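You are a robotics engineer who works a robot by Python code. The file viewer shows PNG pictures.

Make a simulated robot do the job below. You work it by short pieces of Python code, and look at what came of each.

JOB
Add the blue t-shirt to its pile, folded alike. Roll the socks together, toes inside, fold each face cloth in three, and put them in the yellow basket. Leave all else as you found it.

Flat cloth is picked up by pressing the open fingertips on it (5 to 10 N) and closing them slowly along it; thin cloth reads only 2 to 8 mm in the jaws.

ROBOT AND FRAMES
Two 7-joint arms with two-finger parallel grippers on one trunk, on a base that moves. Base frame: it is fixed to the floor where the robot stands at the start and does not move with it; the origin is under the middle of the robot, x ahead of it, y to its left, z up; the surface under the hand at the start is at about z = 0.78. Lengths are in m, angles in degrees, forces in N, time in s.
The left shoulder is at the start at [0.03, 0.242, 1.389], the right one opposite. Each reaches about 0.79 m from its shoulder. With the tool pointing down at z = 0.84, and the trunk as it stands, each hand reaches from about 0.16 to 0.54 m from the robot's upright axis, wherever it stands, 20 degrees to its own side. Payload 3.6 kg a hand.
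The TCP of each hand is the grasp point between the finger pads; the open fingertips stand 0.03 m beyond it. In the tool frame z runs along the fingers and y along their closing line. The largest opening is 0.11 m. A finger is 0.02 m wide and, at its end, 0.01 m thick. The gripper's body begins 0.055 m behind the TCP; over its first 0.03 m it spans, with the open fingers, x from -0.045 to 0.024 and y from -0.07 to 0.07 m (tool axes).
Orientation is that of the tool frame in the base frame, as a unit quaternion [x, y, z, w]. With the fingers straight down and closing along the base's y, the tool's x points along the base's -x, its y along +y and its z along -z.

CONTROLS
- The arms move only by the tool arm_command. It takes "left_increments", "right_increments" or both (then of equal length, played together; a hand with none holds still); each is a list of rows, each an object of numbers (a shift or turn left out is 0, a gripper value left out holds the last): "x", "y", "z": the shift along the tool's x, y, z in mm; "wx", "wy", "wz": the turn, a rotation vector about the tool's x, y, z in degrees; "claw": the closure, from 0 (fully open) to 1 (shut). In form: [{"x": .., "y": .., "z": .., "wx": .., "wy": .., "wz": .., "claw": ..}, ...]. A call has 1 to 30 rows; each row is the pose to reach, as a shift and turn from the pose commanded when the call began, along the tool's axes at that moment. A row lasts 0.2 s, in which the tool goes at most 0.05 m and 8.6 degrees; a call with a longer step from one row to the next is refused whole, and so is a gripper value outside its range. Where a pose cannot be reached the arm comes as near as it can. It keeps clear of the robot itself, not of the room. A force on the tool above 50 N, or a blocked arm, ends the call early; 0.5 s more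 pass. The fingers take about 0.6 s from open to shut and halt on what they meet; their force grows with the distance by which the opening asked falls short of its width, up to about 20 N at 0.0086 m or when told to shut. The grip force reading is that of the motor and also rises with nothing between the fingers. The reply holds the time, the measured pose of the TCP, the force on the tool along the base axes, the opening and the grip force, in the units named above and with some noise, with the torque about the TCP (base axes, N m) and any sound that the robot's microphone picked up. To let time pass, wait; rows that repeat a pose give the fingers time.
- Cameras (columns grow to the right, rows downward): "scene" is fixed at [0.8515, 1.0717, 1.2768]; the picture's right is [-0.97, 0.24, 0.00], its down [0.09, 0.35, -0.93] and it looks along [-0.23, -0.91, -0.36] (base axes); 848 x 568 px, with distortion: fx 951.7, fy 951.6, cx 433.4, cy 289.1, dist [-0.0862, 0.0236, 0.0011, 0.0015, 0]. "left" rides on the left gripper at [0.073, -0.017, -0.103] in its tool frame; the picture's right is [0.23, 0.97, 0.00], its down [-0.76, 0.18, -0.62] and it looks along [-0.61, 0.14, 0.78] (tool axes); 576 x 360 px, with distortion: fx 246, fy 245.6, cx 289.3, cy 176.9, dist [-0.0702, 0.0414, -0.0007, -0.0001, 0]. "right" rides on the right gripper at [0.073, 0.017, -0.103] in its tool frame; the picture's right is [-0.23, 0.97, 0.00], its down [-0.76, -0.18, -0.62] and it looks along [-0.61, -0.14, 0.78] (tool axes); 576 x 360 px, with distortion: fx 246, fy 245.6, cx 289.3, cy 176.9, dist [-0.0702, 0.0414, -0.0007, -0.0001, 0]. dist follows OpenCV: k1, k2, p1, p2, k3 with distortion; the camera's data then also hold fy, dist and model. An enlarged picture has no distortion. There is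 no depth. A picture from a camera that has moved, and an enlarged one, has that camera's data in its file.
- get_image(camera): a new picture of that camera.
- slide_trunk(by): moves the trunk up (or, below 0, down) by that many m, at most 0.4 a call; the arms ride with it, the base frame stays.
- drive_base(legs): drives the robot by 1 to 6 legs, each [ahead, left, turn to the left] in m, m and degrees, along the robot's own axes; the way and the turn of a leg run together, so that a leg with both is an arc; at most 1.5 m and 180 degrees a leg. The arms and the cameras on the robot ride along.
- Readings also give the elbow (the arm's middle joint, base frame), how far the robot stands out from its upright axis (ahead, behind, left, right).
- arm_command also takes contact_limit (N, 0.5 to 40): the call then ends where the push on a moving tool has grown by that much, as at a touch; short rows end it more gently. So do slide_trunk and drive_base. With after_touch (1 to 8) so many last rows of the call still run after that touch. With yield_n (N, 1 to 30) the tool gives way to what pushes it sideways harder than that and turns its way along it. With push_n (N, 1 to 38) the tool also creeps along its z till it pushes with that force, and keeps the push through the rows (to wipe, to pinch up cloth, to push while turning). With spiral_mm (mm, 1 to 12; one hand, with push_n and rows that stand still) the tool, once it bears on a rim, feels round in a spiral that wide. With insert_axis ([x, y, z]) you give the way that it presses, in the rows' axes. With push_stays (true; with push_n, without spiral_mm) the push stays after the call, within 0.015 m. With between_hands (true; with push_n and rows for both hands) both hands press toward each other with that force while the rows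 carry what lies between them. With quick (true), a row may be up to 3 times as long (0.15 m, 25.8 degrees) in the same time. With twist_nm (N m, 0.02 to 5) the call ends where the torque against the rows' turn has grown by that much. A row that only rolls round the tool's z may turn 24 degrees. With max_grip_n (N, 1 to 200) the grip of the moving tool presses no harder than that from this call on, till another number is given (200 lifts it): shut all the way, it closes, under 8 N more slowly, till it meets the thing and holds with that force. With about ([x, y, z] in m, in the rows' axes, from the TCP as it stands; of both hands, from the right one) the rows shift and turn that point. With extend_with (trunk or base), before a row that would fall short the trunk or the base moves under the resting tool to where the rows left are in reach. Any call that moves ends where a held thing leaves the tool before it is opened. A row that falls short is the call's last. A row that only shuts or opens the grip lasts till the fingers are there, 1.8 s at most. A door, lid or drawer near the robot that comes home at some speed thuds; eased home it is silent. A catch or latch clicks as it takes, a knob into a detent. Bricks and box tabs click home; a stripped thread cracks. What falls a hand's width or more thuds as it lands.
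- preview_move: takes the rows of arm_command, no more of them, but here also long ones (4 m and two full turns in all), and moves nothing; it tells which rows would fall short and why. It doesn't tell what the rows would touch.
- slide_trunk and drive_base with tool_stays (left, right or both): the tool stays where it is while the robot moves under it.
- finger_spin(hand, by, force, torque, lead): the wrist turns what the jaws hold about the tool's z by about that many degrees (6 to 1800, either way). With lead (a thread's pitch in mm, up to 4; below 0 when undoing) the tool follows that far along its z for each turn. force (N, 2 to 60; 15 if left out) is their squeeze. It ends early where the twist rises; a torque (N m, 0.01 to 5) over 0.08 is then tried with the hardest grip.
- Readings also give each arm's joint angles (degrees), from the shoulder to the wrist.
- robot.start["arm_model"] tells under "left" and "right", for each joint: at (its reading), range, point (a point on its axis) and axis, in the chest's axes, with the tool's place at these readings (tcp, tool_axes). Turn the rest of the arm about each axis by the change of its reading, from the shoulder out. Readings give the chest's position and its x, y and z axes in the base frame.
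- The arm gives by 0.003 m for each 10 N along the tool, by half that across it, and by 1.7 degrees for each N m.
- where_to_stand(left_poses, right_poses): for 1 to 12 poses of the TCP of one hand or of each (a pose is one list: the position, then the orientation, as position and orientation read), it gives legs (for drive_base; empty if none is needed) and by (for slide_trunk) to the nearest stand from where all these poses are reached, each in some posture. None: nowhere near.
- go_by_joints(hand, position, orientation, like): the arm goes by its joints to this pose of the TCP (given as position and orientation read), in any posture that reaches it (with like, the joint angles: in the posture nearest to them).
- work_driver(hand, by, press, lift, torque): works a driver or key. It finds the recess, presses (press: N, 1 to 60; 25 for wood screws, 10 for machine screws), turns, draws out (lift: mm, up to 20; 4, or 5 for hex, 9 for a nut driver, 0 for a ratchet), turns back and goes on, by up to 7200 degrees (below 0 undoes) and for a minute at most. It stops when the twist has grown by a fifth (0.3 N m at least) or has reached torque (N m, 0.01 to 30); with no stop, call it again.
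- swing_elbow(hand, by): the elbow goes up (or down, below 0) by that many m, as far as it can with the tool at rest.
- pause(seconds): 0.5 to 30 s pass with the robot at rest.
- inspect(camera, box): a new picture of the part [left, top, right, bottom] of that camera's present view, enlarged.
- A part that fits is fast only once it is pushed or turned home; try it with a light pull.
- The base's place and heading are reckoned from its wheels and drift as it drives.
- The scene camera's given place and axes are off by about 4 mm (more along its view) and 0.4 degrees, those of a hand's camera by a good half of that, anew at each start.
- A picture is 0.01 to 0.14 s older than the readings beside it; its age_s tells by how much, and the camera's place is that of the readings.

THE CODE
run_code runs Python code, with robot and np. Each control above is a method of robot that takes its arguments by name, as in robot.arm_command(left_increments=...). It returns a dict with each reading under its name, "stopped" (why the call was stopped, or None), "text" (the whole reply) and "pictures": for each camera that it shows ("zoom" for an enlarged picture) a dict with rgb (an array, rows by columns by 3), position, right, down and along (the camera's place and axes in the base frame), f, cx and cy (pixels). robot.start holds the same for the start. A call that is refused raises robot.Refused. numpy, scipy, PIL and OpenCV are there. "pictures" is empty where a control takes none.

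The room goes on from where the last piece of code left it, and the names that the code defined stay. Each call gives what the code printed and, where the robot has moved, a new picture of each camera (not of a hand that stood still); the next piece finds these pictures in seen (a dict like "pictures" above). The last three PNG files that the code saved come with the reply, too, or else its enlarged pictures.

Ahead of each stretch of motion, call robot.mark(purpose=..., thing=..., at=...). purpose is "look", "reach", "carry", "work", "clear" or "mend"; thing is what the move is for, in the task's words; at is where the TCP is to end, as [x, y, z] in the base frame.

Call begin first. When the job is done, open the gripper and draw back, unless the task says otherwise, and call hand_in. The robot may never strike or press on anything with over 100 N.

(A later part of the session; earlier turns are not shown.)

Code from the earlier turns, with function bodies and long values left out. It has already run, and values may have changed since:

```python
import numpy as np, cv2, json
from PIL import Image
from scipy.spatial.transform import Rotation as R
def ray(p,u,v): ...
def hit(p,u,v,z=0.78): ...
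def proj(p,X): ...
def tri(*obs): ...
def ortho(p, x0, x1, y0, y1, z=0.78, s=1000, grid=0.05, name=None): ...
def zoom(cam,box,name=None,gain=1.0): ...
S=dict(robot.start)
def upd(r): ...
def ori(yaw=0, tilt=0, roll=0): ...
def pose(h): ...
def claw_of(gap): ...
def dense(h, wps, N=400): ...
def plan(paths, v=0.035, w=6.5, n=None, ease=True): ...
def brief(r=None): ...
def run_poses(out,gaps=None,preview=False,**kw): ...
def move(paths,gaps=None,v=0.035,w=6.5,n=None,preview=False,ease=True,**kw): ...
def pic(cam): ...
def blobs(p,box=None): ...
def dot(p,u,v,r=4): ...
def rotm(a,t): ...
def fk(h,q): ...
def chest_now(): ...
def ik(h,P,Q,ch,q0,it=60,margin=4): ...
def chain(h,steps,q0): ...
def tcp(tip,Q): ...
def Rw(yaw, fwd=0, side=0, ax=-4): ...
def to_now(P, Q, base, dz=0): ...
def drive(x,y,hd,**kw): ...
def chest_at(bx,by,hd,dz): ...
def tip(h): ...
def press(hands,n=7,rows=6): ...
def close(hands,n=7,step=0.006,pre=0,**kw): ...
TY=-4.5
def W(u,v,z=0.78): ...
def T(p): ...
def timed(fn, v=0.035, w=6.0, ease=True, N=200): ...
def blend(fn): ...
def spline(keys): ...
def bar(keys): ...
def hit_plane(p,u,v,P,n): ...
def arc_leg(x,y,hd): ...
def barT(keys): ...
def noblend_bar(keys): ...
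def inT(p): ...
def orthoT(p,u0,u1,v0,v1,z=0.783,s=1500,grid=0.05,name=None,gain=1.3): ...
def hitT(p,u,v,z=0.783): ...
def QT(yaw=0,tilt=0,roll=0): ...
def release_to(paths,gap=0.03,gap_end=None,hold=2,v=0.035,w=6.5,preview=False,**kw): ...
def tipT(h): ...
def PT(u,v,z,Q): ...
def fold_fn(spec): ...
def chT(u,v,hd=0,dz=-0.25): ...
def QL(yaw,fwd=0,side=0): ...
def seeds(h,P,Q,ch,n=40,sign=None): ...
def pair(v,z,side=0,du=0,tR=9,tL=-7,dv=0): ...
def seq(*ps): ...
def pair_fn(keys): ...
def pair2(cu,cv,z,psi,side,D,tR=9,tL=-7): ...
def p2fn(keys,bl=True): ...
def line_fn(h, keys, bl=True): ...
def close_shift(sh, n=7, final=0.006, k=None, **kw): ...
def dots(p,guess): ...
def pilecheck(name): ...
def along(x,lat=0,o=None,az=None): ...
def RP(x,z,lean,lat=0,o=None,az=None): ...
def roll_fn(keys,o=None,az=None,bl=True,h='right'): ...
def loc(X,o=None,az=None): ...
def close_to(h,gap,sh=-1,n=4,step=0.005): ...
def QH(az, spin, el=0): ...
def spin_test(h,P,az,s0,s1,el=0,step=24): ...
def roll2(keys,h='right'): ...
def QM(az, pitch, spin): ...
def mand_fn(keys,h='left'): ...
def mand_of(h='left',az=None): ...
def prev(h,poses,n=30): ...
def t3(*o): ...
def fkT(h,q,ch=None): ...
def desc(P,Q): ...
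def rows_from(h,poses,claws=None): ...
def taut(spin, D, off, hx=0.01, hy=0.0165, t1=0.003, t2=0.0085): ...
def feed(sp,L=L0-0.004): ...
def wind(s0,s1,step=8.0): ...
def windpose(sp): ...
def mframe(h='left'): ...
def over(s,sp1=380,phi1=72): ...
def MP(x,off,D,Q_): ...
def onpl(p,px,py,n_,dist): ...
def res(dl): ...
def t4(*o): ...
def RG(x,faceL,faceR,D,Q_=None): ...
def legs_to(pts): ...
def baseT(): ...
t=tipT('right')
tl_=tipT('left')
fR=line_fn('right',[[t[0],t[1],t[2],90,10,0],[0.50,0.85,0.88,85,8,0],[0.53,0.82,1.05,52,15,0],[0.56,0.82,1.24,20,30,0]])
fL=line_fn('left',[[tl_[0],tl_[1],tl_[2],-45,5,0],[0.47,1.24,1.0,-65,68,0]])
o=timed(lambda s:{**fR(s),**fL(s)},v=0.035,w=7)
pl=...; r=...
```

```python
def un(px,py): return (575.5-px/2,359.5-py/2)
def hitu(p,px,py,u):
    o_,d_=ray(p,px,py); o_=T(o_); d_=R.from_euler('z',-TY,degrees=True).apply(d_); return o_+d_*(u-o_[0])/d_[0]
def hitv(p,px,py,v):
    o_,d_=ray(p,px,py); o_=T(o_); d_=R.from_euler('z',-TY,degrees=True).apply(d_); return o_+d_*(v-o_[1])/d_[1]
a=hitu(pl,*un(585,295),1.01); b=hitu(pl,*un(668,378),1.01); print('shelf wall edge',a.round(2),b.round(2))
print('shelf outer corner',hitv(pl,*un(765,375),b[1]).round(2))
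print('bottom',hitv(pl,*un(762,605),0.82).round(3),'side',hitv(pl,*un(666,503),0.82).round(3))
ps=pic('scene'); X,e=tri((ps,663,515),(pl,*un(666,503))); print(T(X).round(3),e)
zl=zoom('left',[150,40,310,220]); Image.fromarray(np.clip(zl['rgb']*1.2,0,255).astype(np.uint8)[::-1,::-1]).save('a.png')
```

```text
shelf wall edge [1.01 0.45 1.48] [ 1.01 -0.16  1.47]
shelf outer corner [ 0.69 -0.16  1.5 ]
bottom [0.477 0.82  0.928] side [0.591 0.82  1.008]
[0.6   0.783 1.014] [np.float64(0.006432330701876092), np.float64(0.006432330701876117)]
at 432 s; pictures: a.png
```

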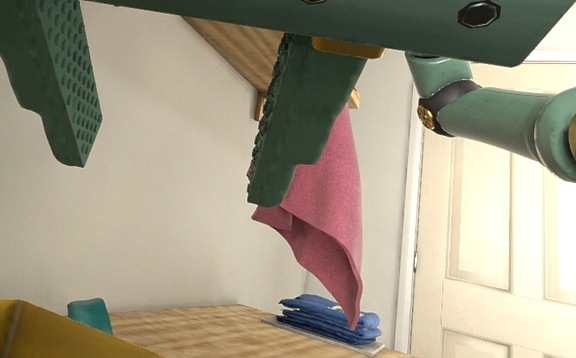

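```python
robot.mark(purpose='carry',thing='pink face cloth',at=list(W(0.525,0.013,1.26)))
r=upd(robot.drive_base(legs=legs_to([(0.06,0.64,12),(0.13,0.36,0)]))); brief(); print(baseT(),tipT('right'),tipT('left'))
def upr(p,name,gain=1.3,sc=2):
    im=Image.fromarray(np.clip(p['rgb']*gain,0,255).astype(np.uint8)[::-1,::-1]); im.resize((im.width*sc,im.height*sc),Image.LANCZOS).save(name)
```

```text
left [0.6147 0.4137 1.011 ] z_ax [-0.   -0.93 -0.37] y_ax [ 1. -0. -0.] F [-0.5, 0.1, -0.5] gap 0.0508 gf 0.0 elb [0.4531, 0.8289, 1.066]
right [ 0.4996 -0.0322  1.265 ] z_ax [ 0.5  -0.04 -0.86] y_ax [0.09 1.   0.  ] F [0.9, 0.2, -0.3] gap 0.0067 gf 6.2 elb [0.2669, -0.1911, 1.236]
t 437.8 base [0.158, 0.3509, -5.0] chest [0.2289, 0.3457, 1.1374] stopped None
[ 0.13   0.362 -0.5  ] [0.5157 0.007  1.2391] [0.5824 0.4329 0.9998]
at 438 s; pictures: scene, right, left
```

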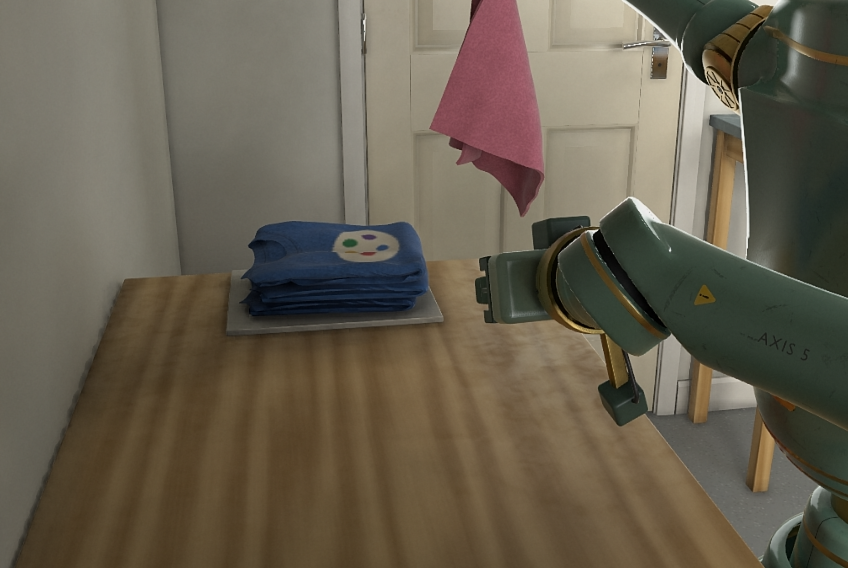

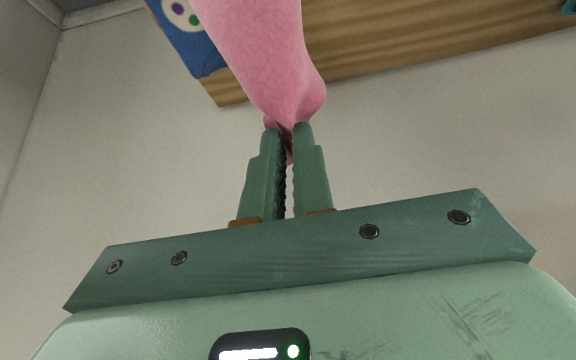

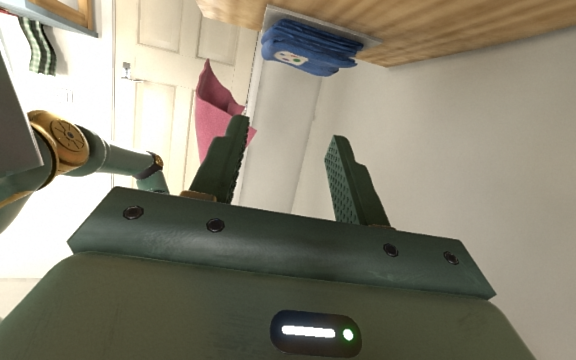

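```python
zs=zoom('scene',[320,0,650,221],'a.png',1.3)
zl=zoom('left',[130,50,330,175]); Image.fromarray(np.clip(zl['rgb']*1.2,0,255).astype(np.uint8)).save('b.png')
```

```text
at 443 s; pictures: a.png, b.png
```

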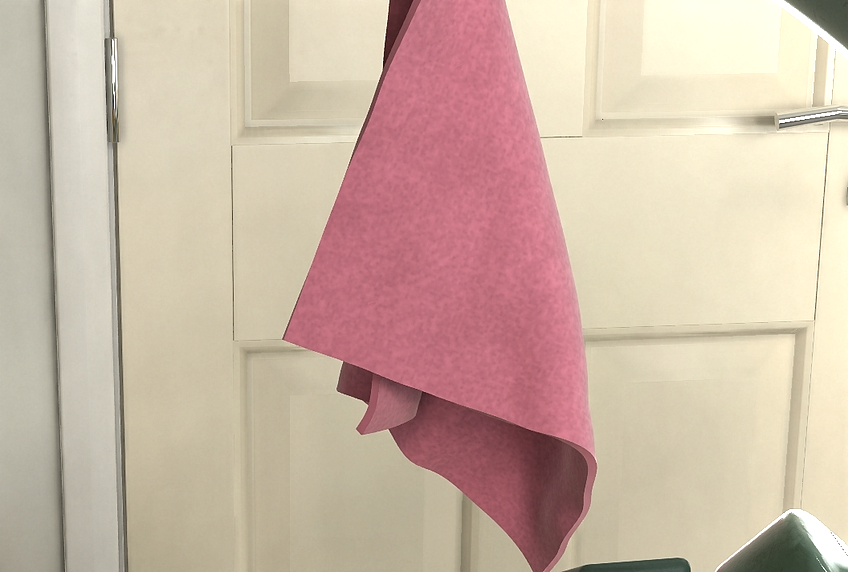

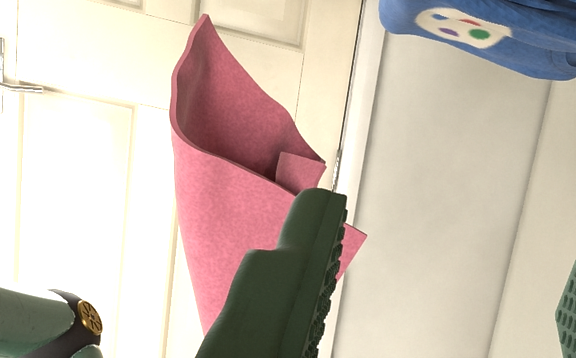

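```python
def t3(*o):
    X,e=tri(*o); print(T(X).round(3),'rel',(T(X)-tipT('right')).round(3),np.round(e[0],4)); return T(X)
cB=t3((zs,283,340),(zl,367,235))
t3((zs,597,462),(zl,171,118))
t3((zs,358,432),(zl,280,151))
t3((zs,540,574),(zl,207,14))
# the pile's board corner as a check of both cameras
ps=pic('scene'); pl=pic('left')
print(hitT(ps,442,321,0.78).round(3),hitT(pl,269,5,0.78).round(3),hitT(ps,227,335,0.78).round(3),hitT(pl,384,41,0.78).round(3))
```

```text
[0.583 0.029 1.049] rel [ 0.068  0.022 -0.19 ] 0.002
[0.437 0.058 0.992] rel [-0.078  0.051 -0.247] 0.0016
[ 0.519 -0.032  0.995] rel [ 0.004 -0.039 -0.244] 0.0149
[ 0.439 -0.024  0.913] rel [-0.077 -0.031 -0.326] 0.0005
[ 0.557 -0.025  0.78 ] [ 0.565 -0.032  0.78 ] [ 0.841 -0.025  0.78 ] [ 0.85  -0.033  0.78 ]
at 444 s; pictures: none, as the robot has not moved
```

```python
t=tipT('right'); tl_=tipT('left')
fR=line_fn('right',[[t[0],t[1],t[2],0,30,0],[0.56,0.10,1.215,45,32,0],[0.585,0.22,1.17,90,35,0]])
fL=line_fn('left',[[tl_[0],tl_[1],tl_[2],-85,68,0],[0.577,0.365,1.025,-100,64,0]])
o=timed(lambda s:{**fR(s),**fL(s)},v=0.02,w=5)
r=run_poses(o,preview=True)
if 'every row' in r['text']:
    robot.mark(purpose='reach',thing='pink face cloth',at=list(o['left'][-1][0]))
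    r=run_poses(o,{'left':0.055}); brief()
```

```text
21 rows; every row is in reach
left [0.6103 0.3445 1.0378] z_ax [-0.22 -0.87 -0.43] y_ax [ 0.97 -0.25 -0.  ] F [-0.6, 0.0, -0.5] gap 0.0539 gf 0.0 elb [0.5199, 0.763, 1.071]
right [0.5994 0.1562 1.1946] z_ax [ 0.04  0.57 -0.82] y_ax [-1.    0.08  0.  ] F [-0.4, -0.8, 0.0] gap 0.0066 gf 7.0 elb [0.423, -0.1319, 1.1979]
t 448.5 base [0.1579, 0.3511, -5.0] chest [0.2293, 0.3455, 1.1366] stopped None
at 449 s; pictures: scene, right, left
```

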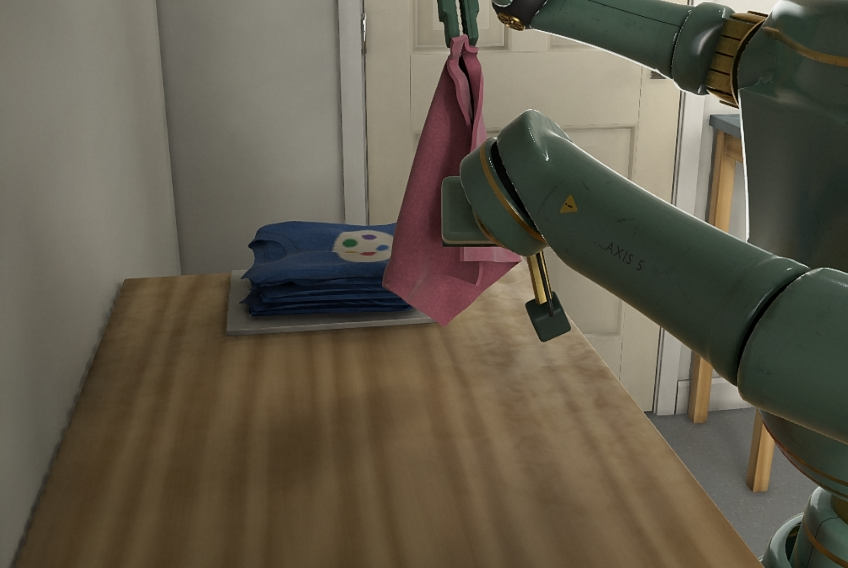

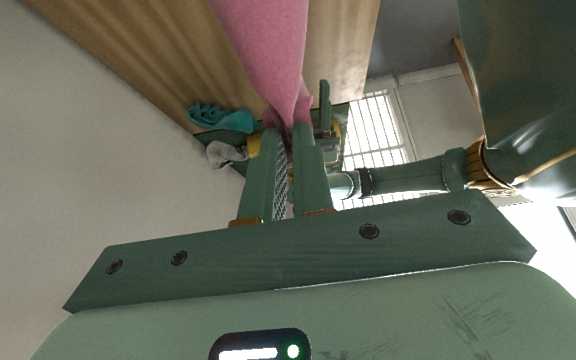

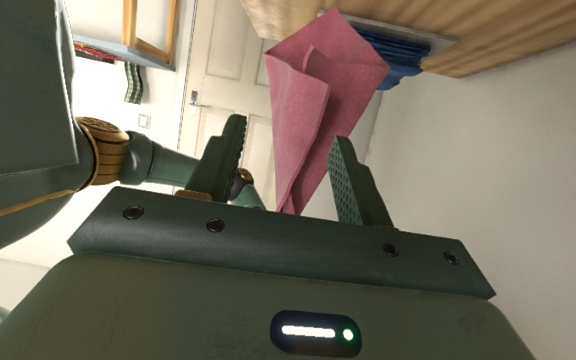

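```python
zl=zoom('left',[160,0,500,225]); Image.fromarray(np.clip(zl['rgb']*1.3,0,255).astype(np.uint8)).resize((1152,716),Image.LANCZOS).save('b.png')
zs=zoom('scene',[250,20,700,322],'a.png',1.3)
zr=zoom('right',[200,0,400,140],'c.png',1.2)
print(zl['rgb'].shape)
```

```text
(358, 576, 3)
at 452 s; pictures: b.png, a.png, c.png
```

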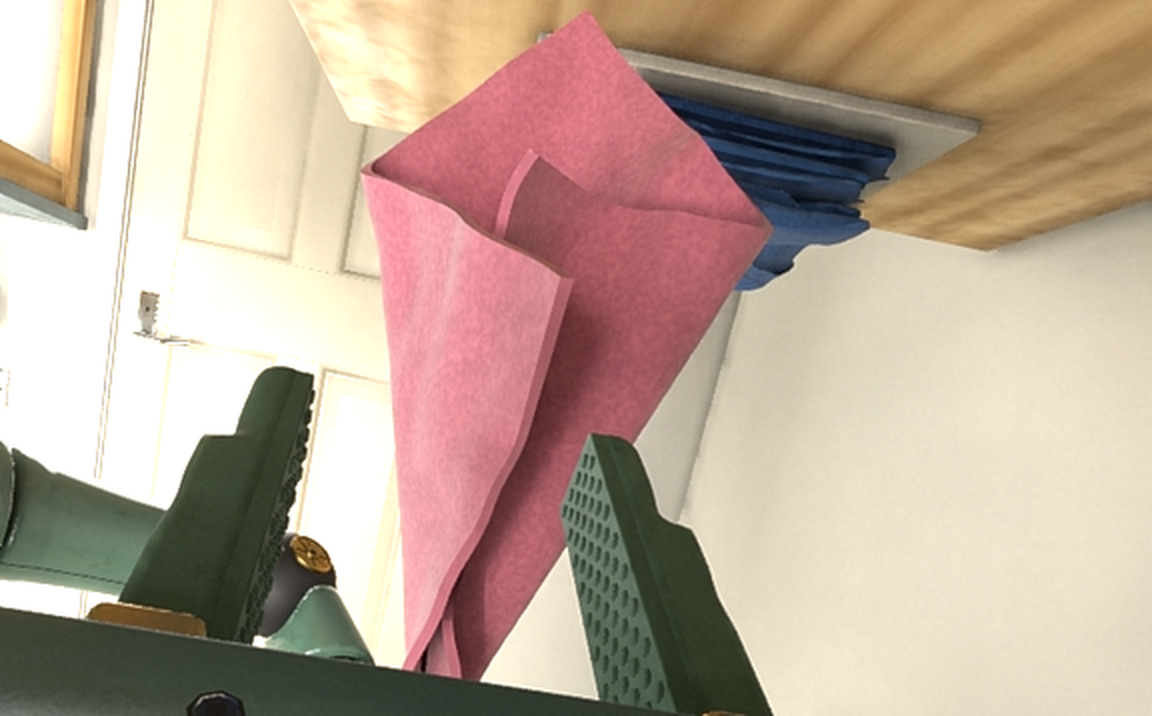

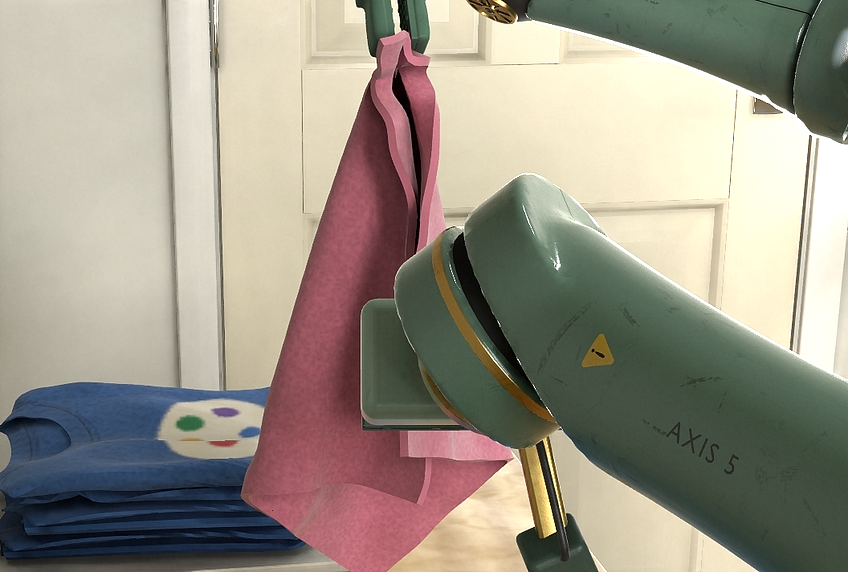

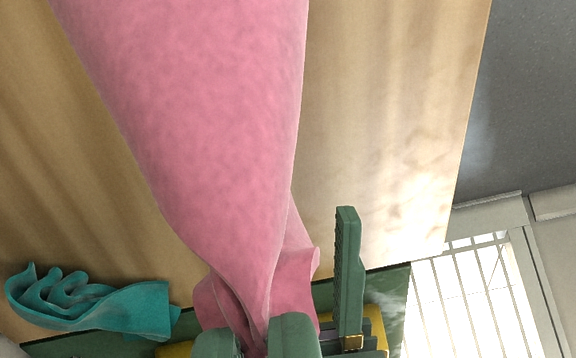

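```python
cB=t3((zs,404,457),(zl,563/2,278/2))
cF=t3((zs,513,459),(zl,367/2,172/2))
cD=t3((zs,422,503),(zl,533/2,152/2))
cG=t3((zs,243,497),(zl,772/2,230/2))
print(np.degrees(np.arctan2(*(cB-cF)[[1,0]])), tipT('left'), T(zl['position']))
for dist in (0.17,0.19,0.21,0.23):
    o_,d_=ray(zl,563/2,278/2); X=T(o_+d_*dist); print(dist,X.round(3),np.linalg.norm(X-tipT('right')).round(3))
```

```text
[0.596 0.309 0.982] rel [ 0.01   0.089 -0.189] 0.001
[0.52  0.227 0.947] rel [-0.066  0.007 -0.223] 0.0039
[0.581 0.286 0.947] rel [-0.005  0.066 -0.223] 0.001
[0.668 0.224 0.935] rel [ 0.082  0.004 -0.235] 0.001
47.09100405367813 [0.5767 0.3647 1.0248] [0.5876 0.5166 1.0167]
0.17 [0.594 0.349 0.988] 0.224
0.19 [0.595 0.33  0.984] 0.216
0.21 [0.596 0.31  0.981] 0.21
0.23 [0.597 0.29  0.977] 0.205
at 452 s; pictures: none, as the robot has not moved
```

```python
zl0=zl; Qa=QT(-115,60,0); da=R.from_euler('z',-TY,degrees=True).apply(Qa.apply([0,0,1])); E=np.array([0.595,0.301,1.002])
tg=E-0.028*da
r=move({'left':[PT(*tg,Qa)]},v=0.015,w=5,preview=True); print(prev('left',[PT(*tg,Qa),PT(*(E+0.03*da),Qa)]))
if 'every row' in r['text']:
    move({'left':[PT(*tg,Qa)]},{'left':0.045},v=0.015,w=5); brief()
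    zl=zoom('left',[160,0,440,175]); Image.fromarray(np.clip(zl['rgb']*1.3,0,255).astype(np.uint8)).resize((1152,716),Image.LANCZOS).save('b.png')
```

```text
6 rows; every row is in reach
every row is in reach
left [0.6416 0.2972 1.0317] z_ax [-0.43 -0.75 -0.51] y_ax [ 0.87 -0.5   0.  ] F [-0.3, 0.1, -0.3] gap 0.0439 gf 0.1 elb [0.564, 0.6781, 1.0818]
right [0.5993 0.1564 1.1947] z_ax [ 0.04  0.57 -0.82] y_ax [-1.    0.08  0.  ] F [-0.2, -0.6, 0.0] gap 0.0066 gf 7.1 elb [0.423, -0.1319, 1.1979]
t 454.0 base [0.1579, 0.3511, -5.0] chest [0.2292, 0.3457, 1.1368] stopped None
at 454 s; pictures: scene, left, b.png
```

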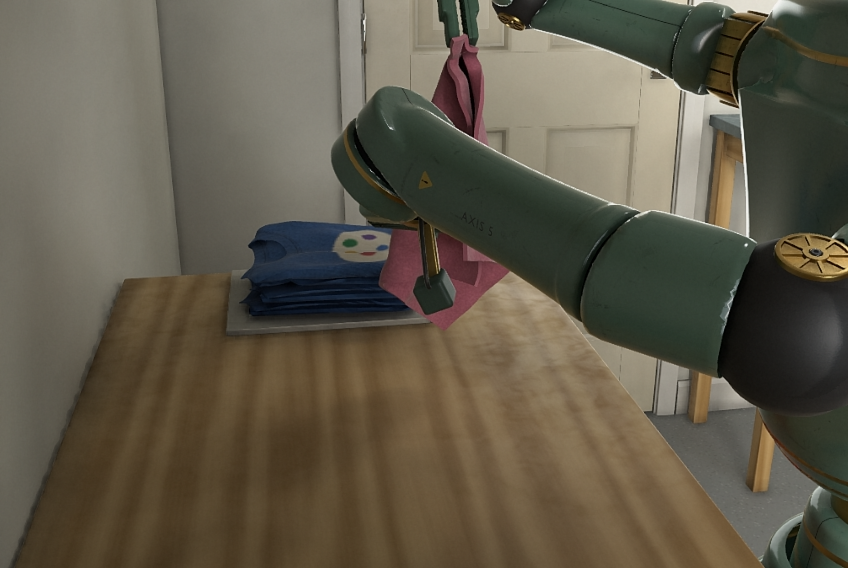

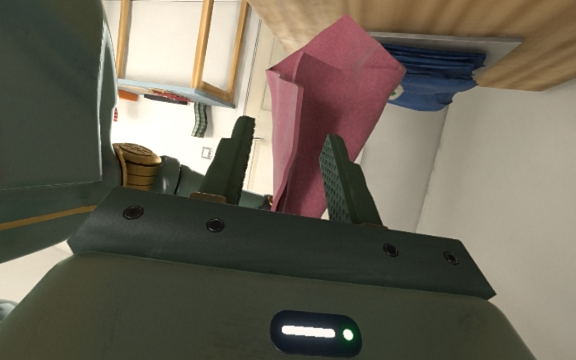

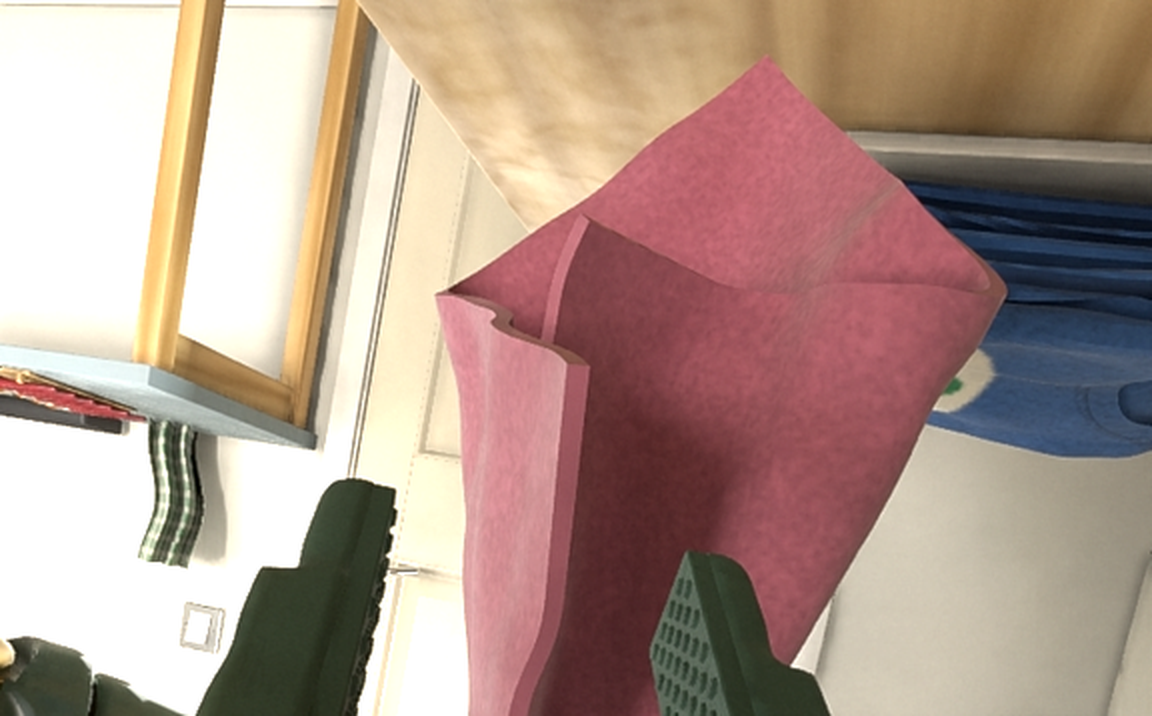

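```python
cB=t3((zl0,563/2,278/2),(zl,577/2,364/2))
cD=t3((zl0,533/2,152/2),(zl,584/2,216/2))
cF=t3((zl0,367/2,172/2),(zl,444/2,292/2))
cC=t3((zl0,587/2,11/2),(zl,767/2,57/2))
P,Q=pose('left')
for nm,c_ in (('B',cB),('D',cD),('F',cF)): print(nm,Q.inv().apply(W(*c_)-P).round(3))
```

```text
[0.597 0.292 0.978] rel [ 0.012  0.072 -0.193] 0.0001
[0.58  0.257 0.938] rel [-0.005  0.036 -0.233] 0.0005
[0.513 0.183 0.935] rel [-0.072 -0.037 -0.236] 0.0
[0.587 0.138 0.84 ] rel [ 0.002 -0.082 -0.33 ] 0.0005
B [0.017 0.006 0.077]
D [0.032 0.006 0.131]
F [-0.013 -0.023  0.214]
at 454 s; pictures: none, as the robot has not moved
```

```python
P,Q=pose('left'); P2=P+Q.apply([-0.003,0.003,0.068])
out=plan({'left':[(P2,Q)]},v=0.02); k=len(out['left'])
G=[0.044]*(k-1)+[0.036,0.024,0.012,0.0,0.0,0.0]; out['left']+=[(P2,Q)]*5
robot.mark(purpose='reach',thing='pink face cloth',at=list(P2))
run_poses(out,{'left':G}); brief()
zl=zoom('left',[160,20,440,195],'b.png',1.5)
```

```text
left [0.6146 0.243  0.9998] z_ax [-0.42 -0.75 -0.51] y_ax [ 0.87 -0.49  0.  ] F [-0.2, -0.1, -0.6] gap 0.0042 gf 4.2 elb [0.5688, 0.6439, 1.061]
right [0.5994 0.1562 1.1947] z_ax [ 0.04  0.57 -0.82] y_ax [-1.    0.08  0.  ] F [-0.3, -0.5, 0.3] gap 0.0066 gf 5.9 elb [0.423, -0.1319, 1.1979]
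t 461.9 base [0.1579, 0.3511, -5.0] chest [0.2292, 0.3455, 1.1368] stopped None
at 462 s; pictures: scene, left, b.png
```

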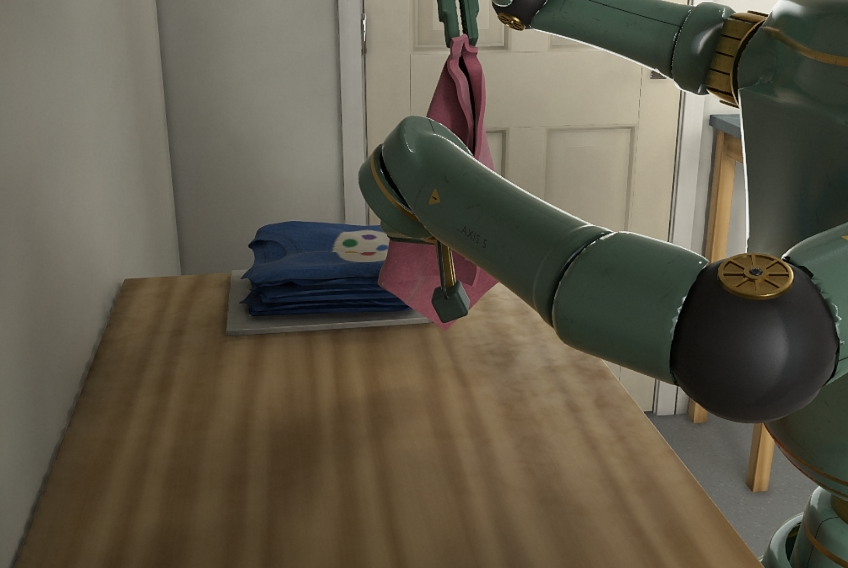

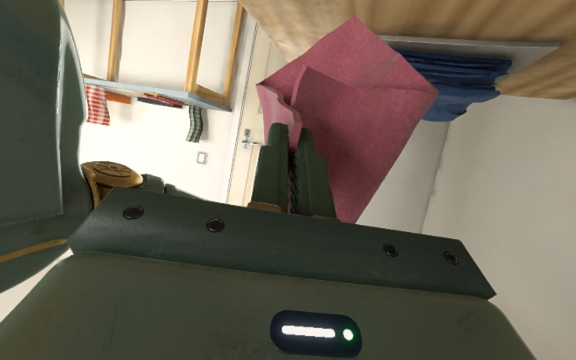

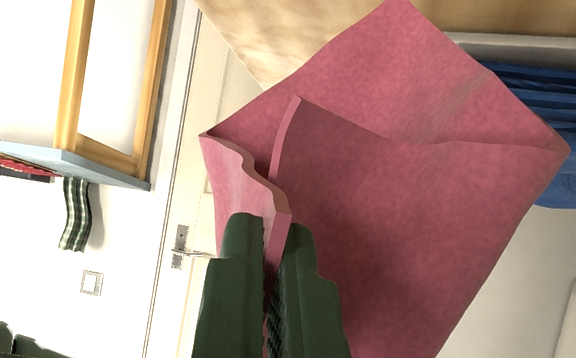

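```python
tR=tipT('right'); tL=tipT('left'); print(np.linalg.norm(tR-tL))
mid0=(tR+tL)/2; d0=tL-tR; L0_=np.linalg.norm(d0); d0/=L0_; d1=np.array([0,1.,0]); mid1=np.array([0.53,0.36,1.075])
def spread(s):
    dd=d0*(1-s)+d1*s; dd/=np.linalg.norm(dd); m=mid0+(mid1-mid0)*s; L=L0_+(0.185-L0_)*s
    return {'right':PT(*(m-dd*L/2),QT(90-125*s,35-20*s,0)),'left':PT(*(m+dd*L/2),QT(-115+25*s,60-48*s,0))}
o=timed(blend(spread),v=0.025,w=7)
r=run_poses(o,preview=True)
if 'every row' in r['text']:
    robot.mark(purpose='work',thing='pink face cloth',at=list(o['left'][-1][0]))
    r=run_poses(o); brief()
```

```text
0.191529834028615
21 rows; every row is in reach
left [0.565  0.4162 1.1037] z_ax [-0.02 -0.21 -0.98] y_ax [ 1.   -0.08 -0.  ] F [-0.2, 0.1, -0.5] gap 0.004 gf 4.7 elb [0.5088, 0.7379, 1.2641]
right [0.543  0.2301 1.1037] z_ax [ 0.2  -0.17 -0.96] y_ax [ 0.63  0.77 -0.  ] F [-0.2, -0.6, 0.2] gap 0.006 gf 5.6 elb [0.416, -0.0041, 1.359]
t 466.6 base [0.1579, 0.3511, -5.0] chest [0.2292, 0.3456, 1.1367] stopped None
at 467 s; pictures: scene, right, left
```

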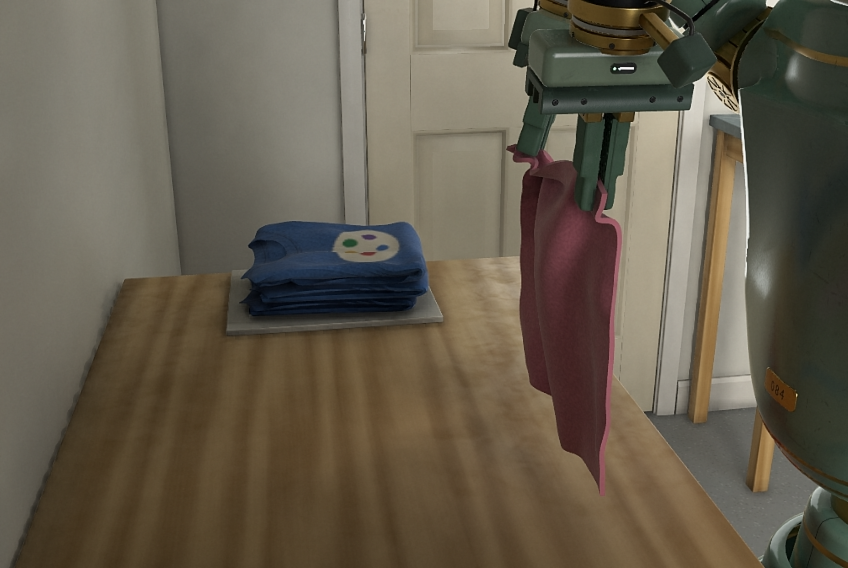

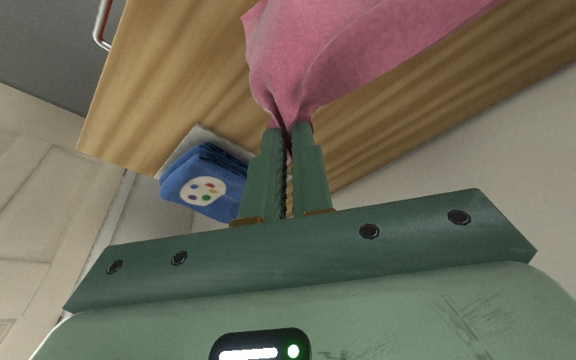

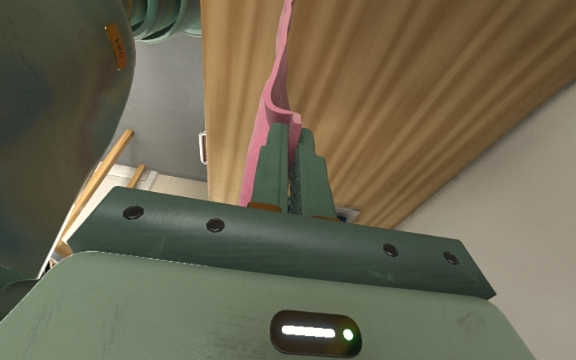

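```python
ps=pic('scene'); zs=zoom('scene',[400,100,700,520],'a.png',1.6)
print(hitv(ps,603,492,0.47).round(3),hitv(ps,532,385,0.23).round(3),hitv(ps,600,212,0.46).round(3))
```

```text
[0.504 0.47  0.822] [0.502 0.23  0.806] [0.52 0.46 1.07]
at 468 s; pictures: a.png
```

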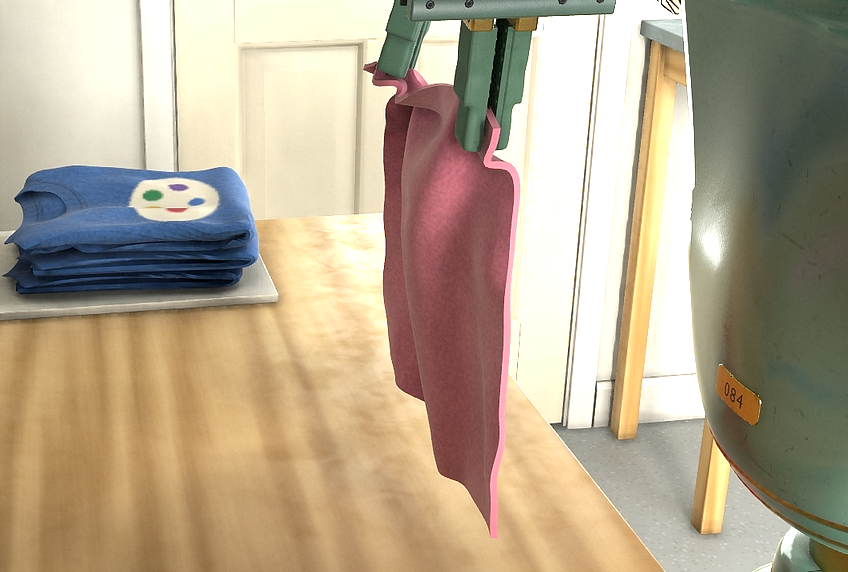

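```python
f=spline([[0.53,1.075,0.185,0],[0.485,1.066,0.20,0],[0.48,1.045,0.208,0.1],[0.52,1.012,0.21,0.2],[0.59,0.945,0.21,0.45],[0.67,0.862,0.21,0.7],[0.722,0.805,0.21,0.95],[0.733,0.790,0.21,1]])
def lay(s):
    u,z,L,a=f(s)
    return {'right':PT(u,0.36-L/2,z+0.004*a,QT(-35,15-10*a,0)),'left':PT(u,0.36+L/2,z,QT(-90,12-4*a,-5*a))}
o=timed(blend(lay),v=0.022)
r=run_poses(o,preview=True)
if 'every row' in r['text']:
    robot.mark(purpose='work',thing='pink face cloth',at=list(o['left'][-1][0]))
    r=run_poses(o); brief()
    ps=pic('scene'); orthoT(ps,0.40,0.84,0.14,0.58,z=0.785,s=2000,grid=0.05,name='a.png')
```

```text
22 rows; every row is in reach
left [0.7708 0.4106 0.8199] z_ax [-0.1  -0.13 -0.99] y_ax [ 0.99 -0.09 -0.09] F [-0.5, -2.8, -0.4] gap 0.004 gf 4.4 elb [0.5758, 0.6189, 1.0791]
right [0.7475 0.1997 0.824 ] z_ax [ 0.07 -0.05 -1.  ] y_ax [0.64 0.77 0.  ] F [0.0, 2.1, 0.9] gap 0.0065 gf 6.1 elb [0.532, 0.0331, 1.1228]
t 472.5 base [0.1579, 0.3511, -5.0] chest [0.2293, 0.3456, 1.1367] stopped None
at 472 s; pictures: scene, right, left, a.png
```

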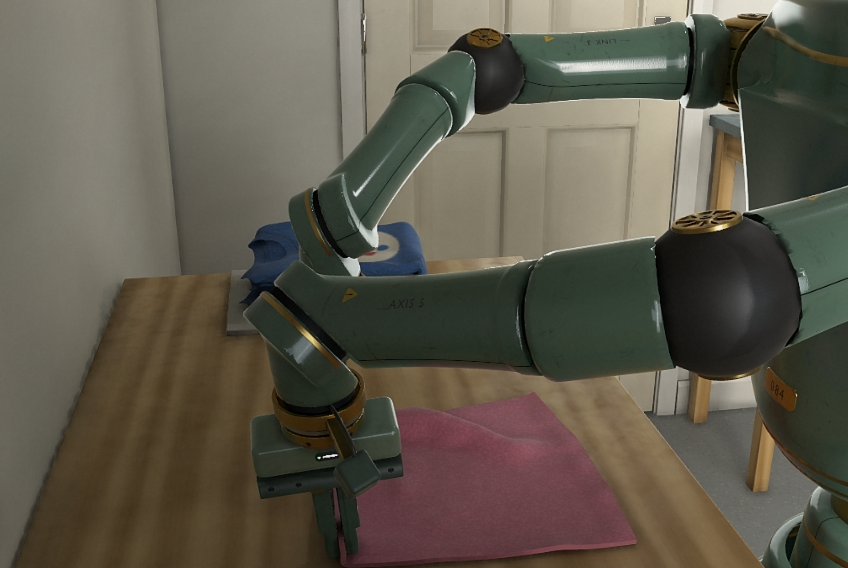

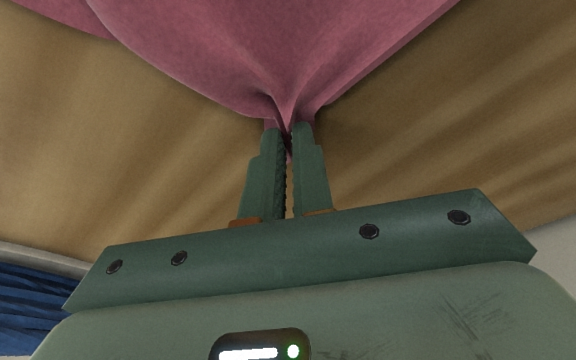

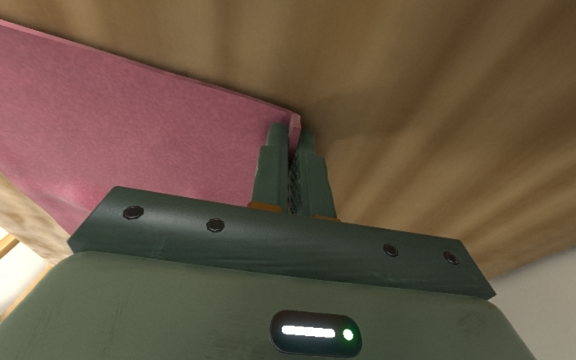

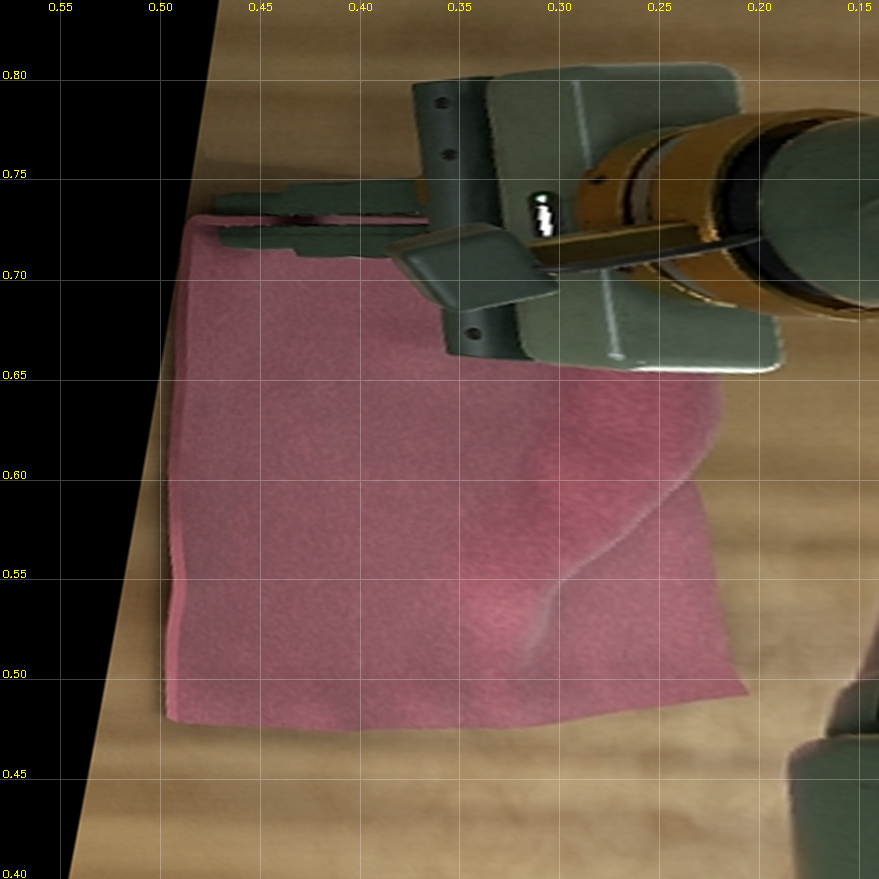

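```python
r=move({'right':[PT(0.768,0.256,0.793,QT(-30,3,0))],'left':[PT(0.735,0.463,0.789,QT(-90,8,-5))]},v=0.012); brief()
ps=pic('scene'); orthoT(ps,0.40,0.84,0.14,0.58,z=0.785,s=2000,grid=0.05,name='a.png')
```

```text
left [0.7719 0.4081 0.8189] z_ax [-0.09 -0.13 -0.99] y_ax [ 0.99 -0.09 -0.08] F [-0.3, -2.9, -0.3] gap 0.004 gf 4.3 elb [0.5758, 0.6179, 1.078]
right [0.7847 0.1949 0.8231] z_ax [ 0.04 -0.03 -1.  ] y_ax [0.57 0.82 0.  ] F [-0.9, 2.1, 0.9] gap 0.0065 gf 6.7 elb [0.5361, 0.065, 1.1]
t 474.1 base [0.1579, 0.3511, -5.0] chest [0.2292, 0.3456, 1.1366] stopped None
at 474 s; pictures: scene, right, a.png
```

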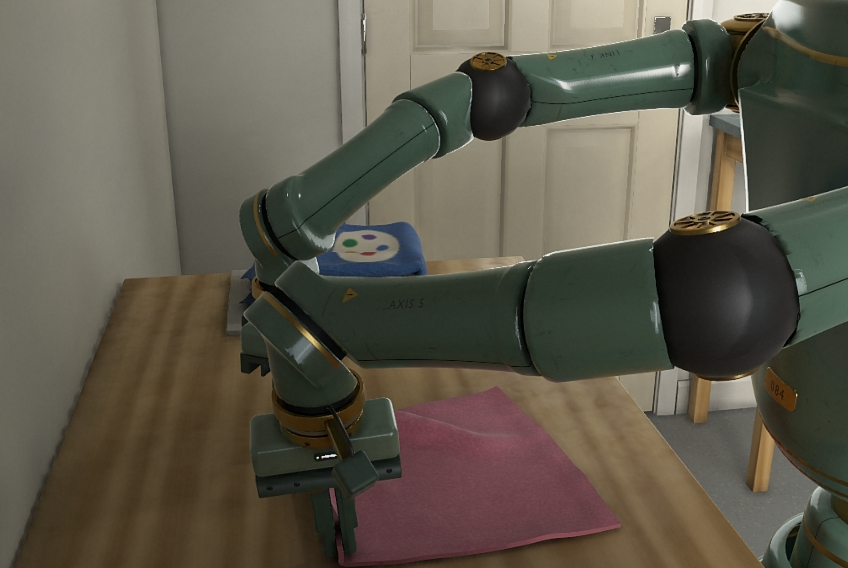

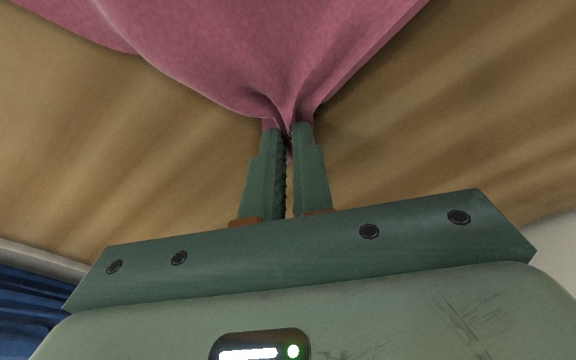

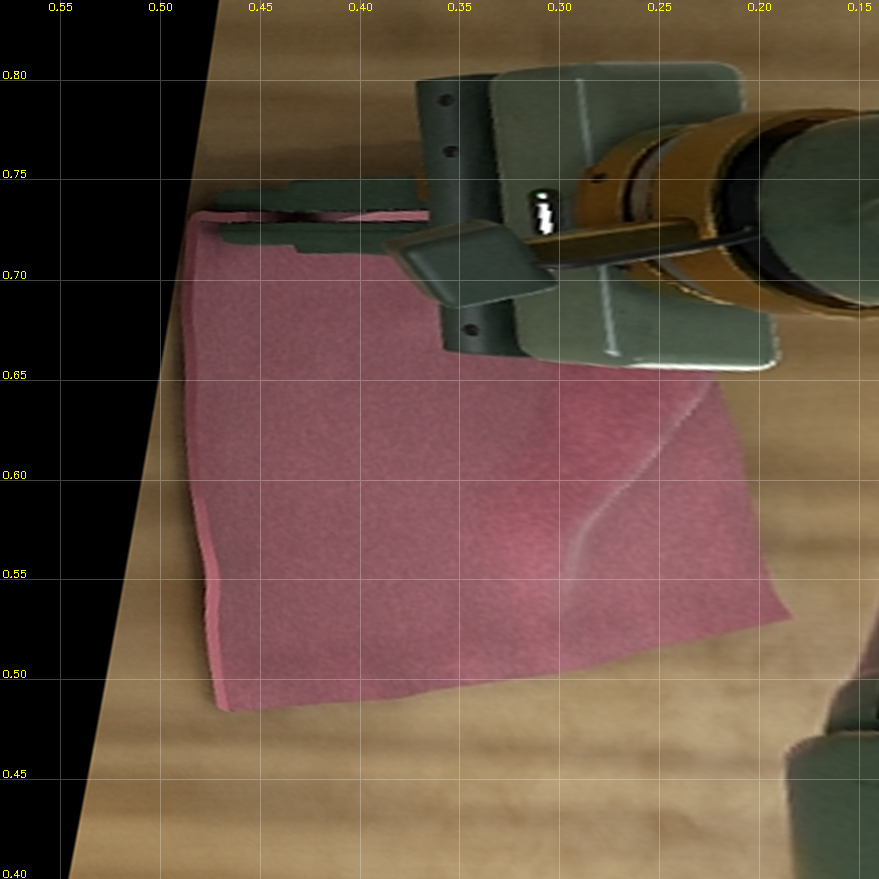

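```python
paths={'right':[PT(0.780,0.243,0.80,QT(-30,3,0)),PT(0.79,0.225,0.845,QT(-15,3,0)),PT(0.74,0.225,0.90,QT(45,0,0)),PT(0.68,0.235,0.90,QT(97,0,0))],
       'left':[PT(0.752,0.463,0.797,QT(-90,8,-3)),PT(0.765,0.463,0.84,QT(-90,6,0)),PT(0.72,0.468,0.90,QT(-87,2,0)),PT(0.66,0.47,0.90,QT(-83,0,0))]}
r=release_to(paths,gap={'left':0.03,'right':0.05},gap_end=0.04,hold=3,w=7.5,preview=True)
if 'every row' in r['text']:
    robot.mark(purpose='clear',thing='pink face cloth',at=list(paths['left'][-1][0]))
    release_to(paths,gap={'left':0.03,'right':0.05},gap_end=0.04,hold=3,w=7.5); brief()
    ps=pic('scene'); pl=pic('left'); pr=pic('right')
    for p,nm in ((ps,'a.png'),(pl,'b.png'),(pr,'c.png')): orthoT(p,0.42,0.86,0.14,0.58,z=0.786,s=1800,grid=0.05,name=nm)
```

```text
23 rows; every row is in reach
left [0.6955 0.4165 0.9305] z_ax [-0.  0. -1.] y_ax [ 1.    0.04 -0.  ] F [-0.2, 0.0, 0.1] gap 0.0411 gf 0.1 elb [0.568, 0.67, 1.1771]
right [0.6967 0.1808 0.9286] z_ax [ 0. -0. -1.] y_ax [-1.   -0.05 -0.  ] F [-0.1, -0.5, 0.0] gap 0.039 gf 0.0 elb [0.5061, -0.037, 1.1259]
t 479.4 base [0.1579, 0.3511, -5.0] chest [0.2289, 0.3454, 1.1377] stopped None
at 479 s; pictures: scene, right, left, a.png, b.png, c.png
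```

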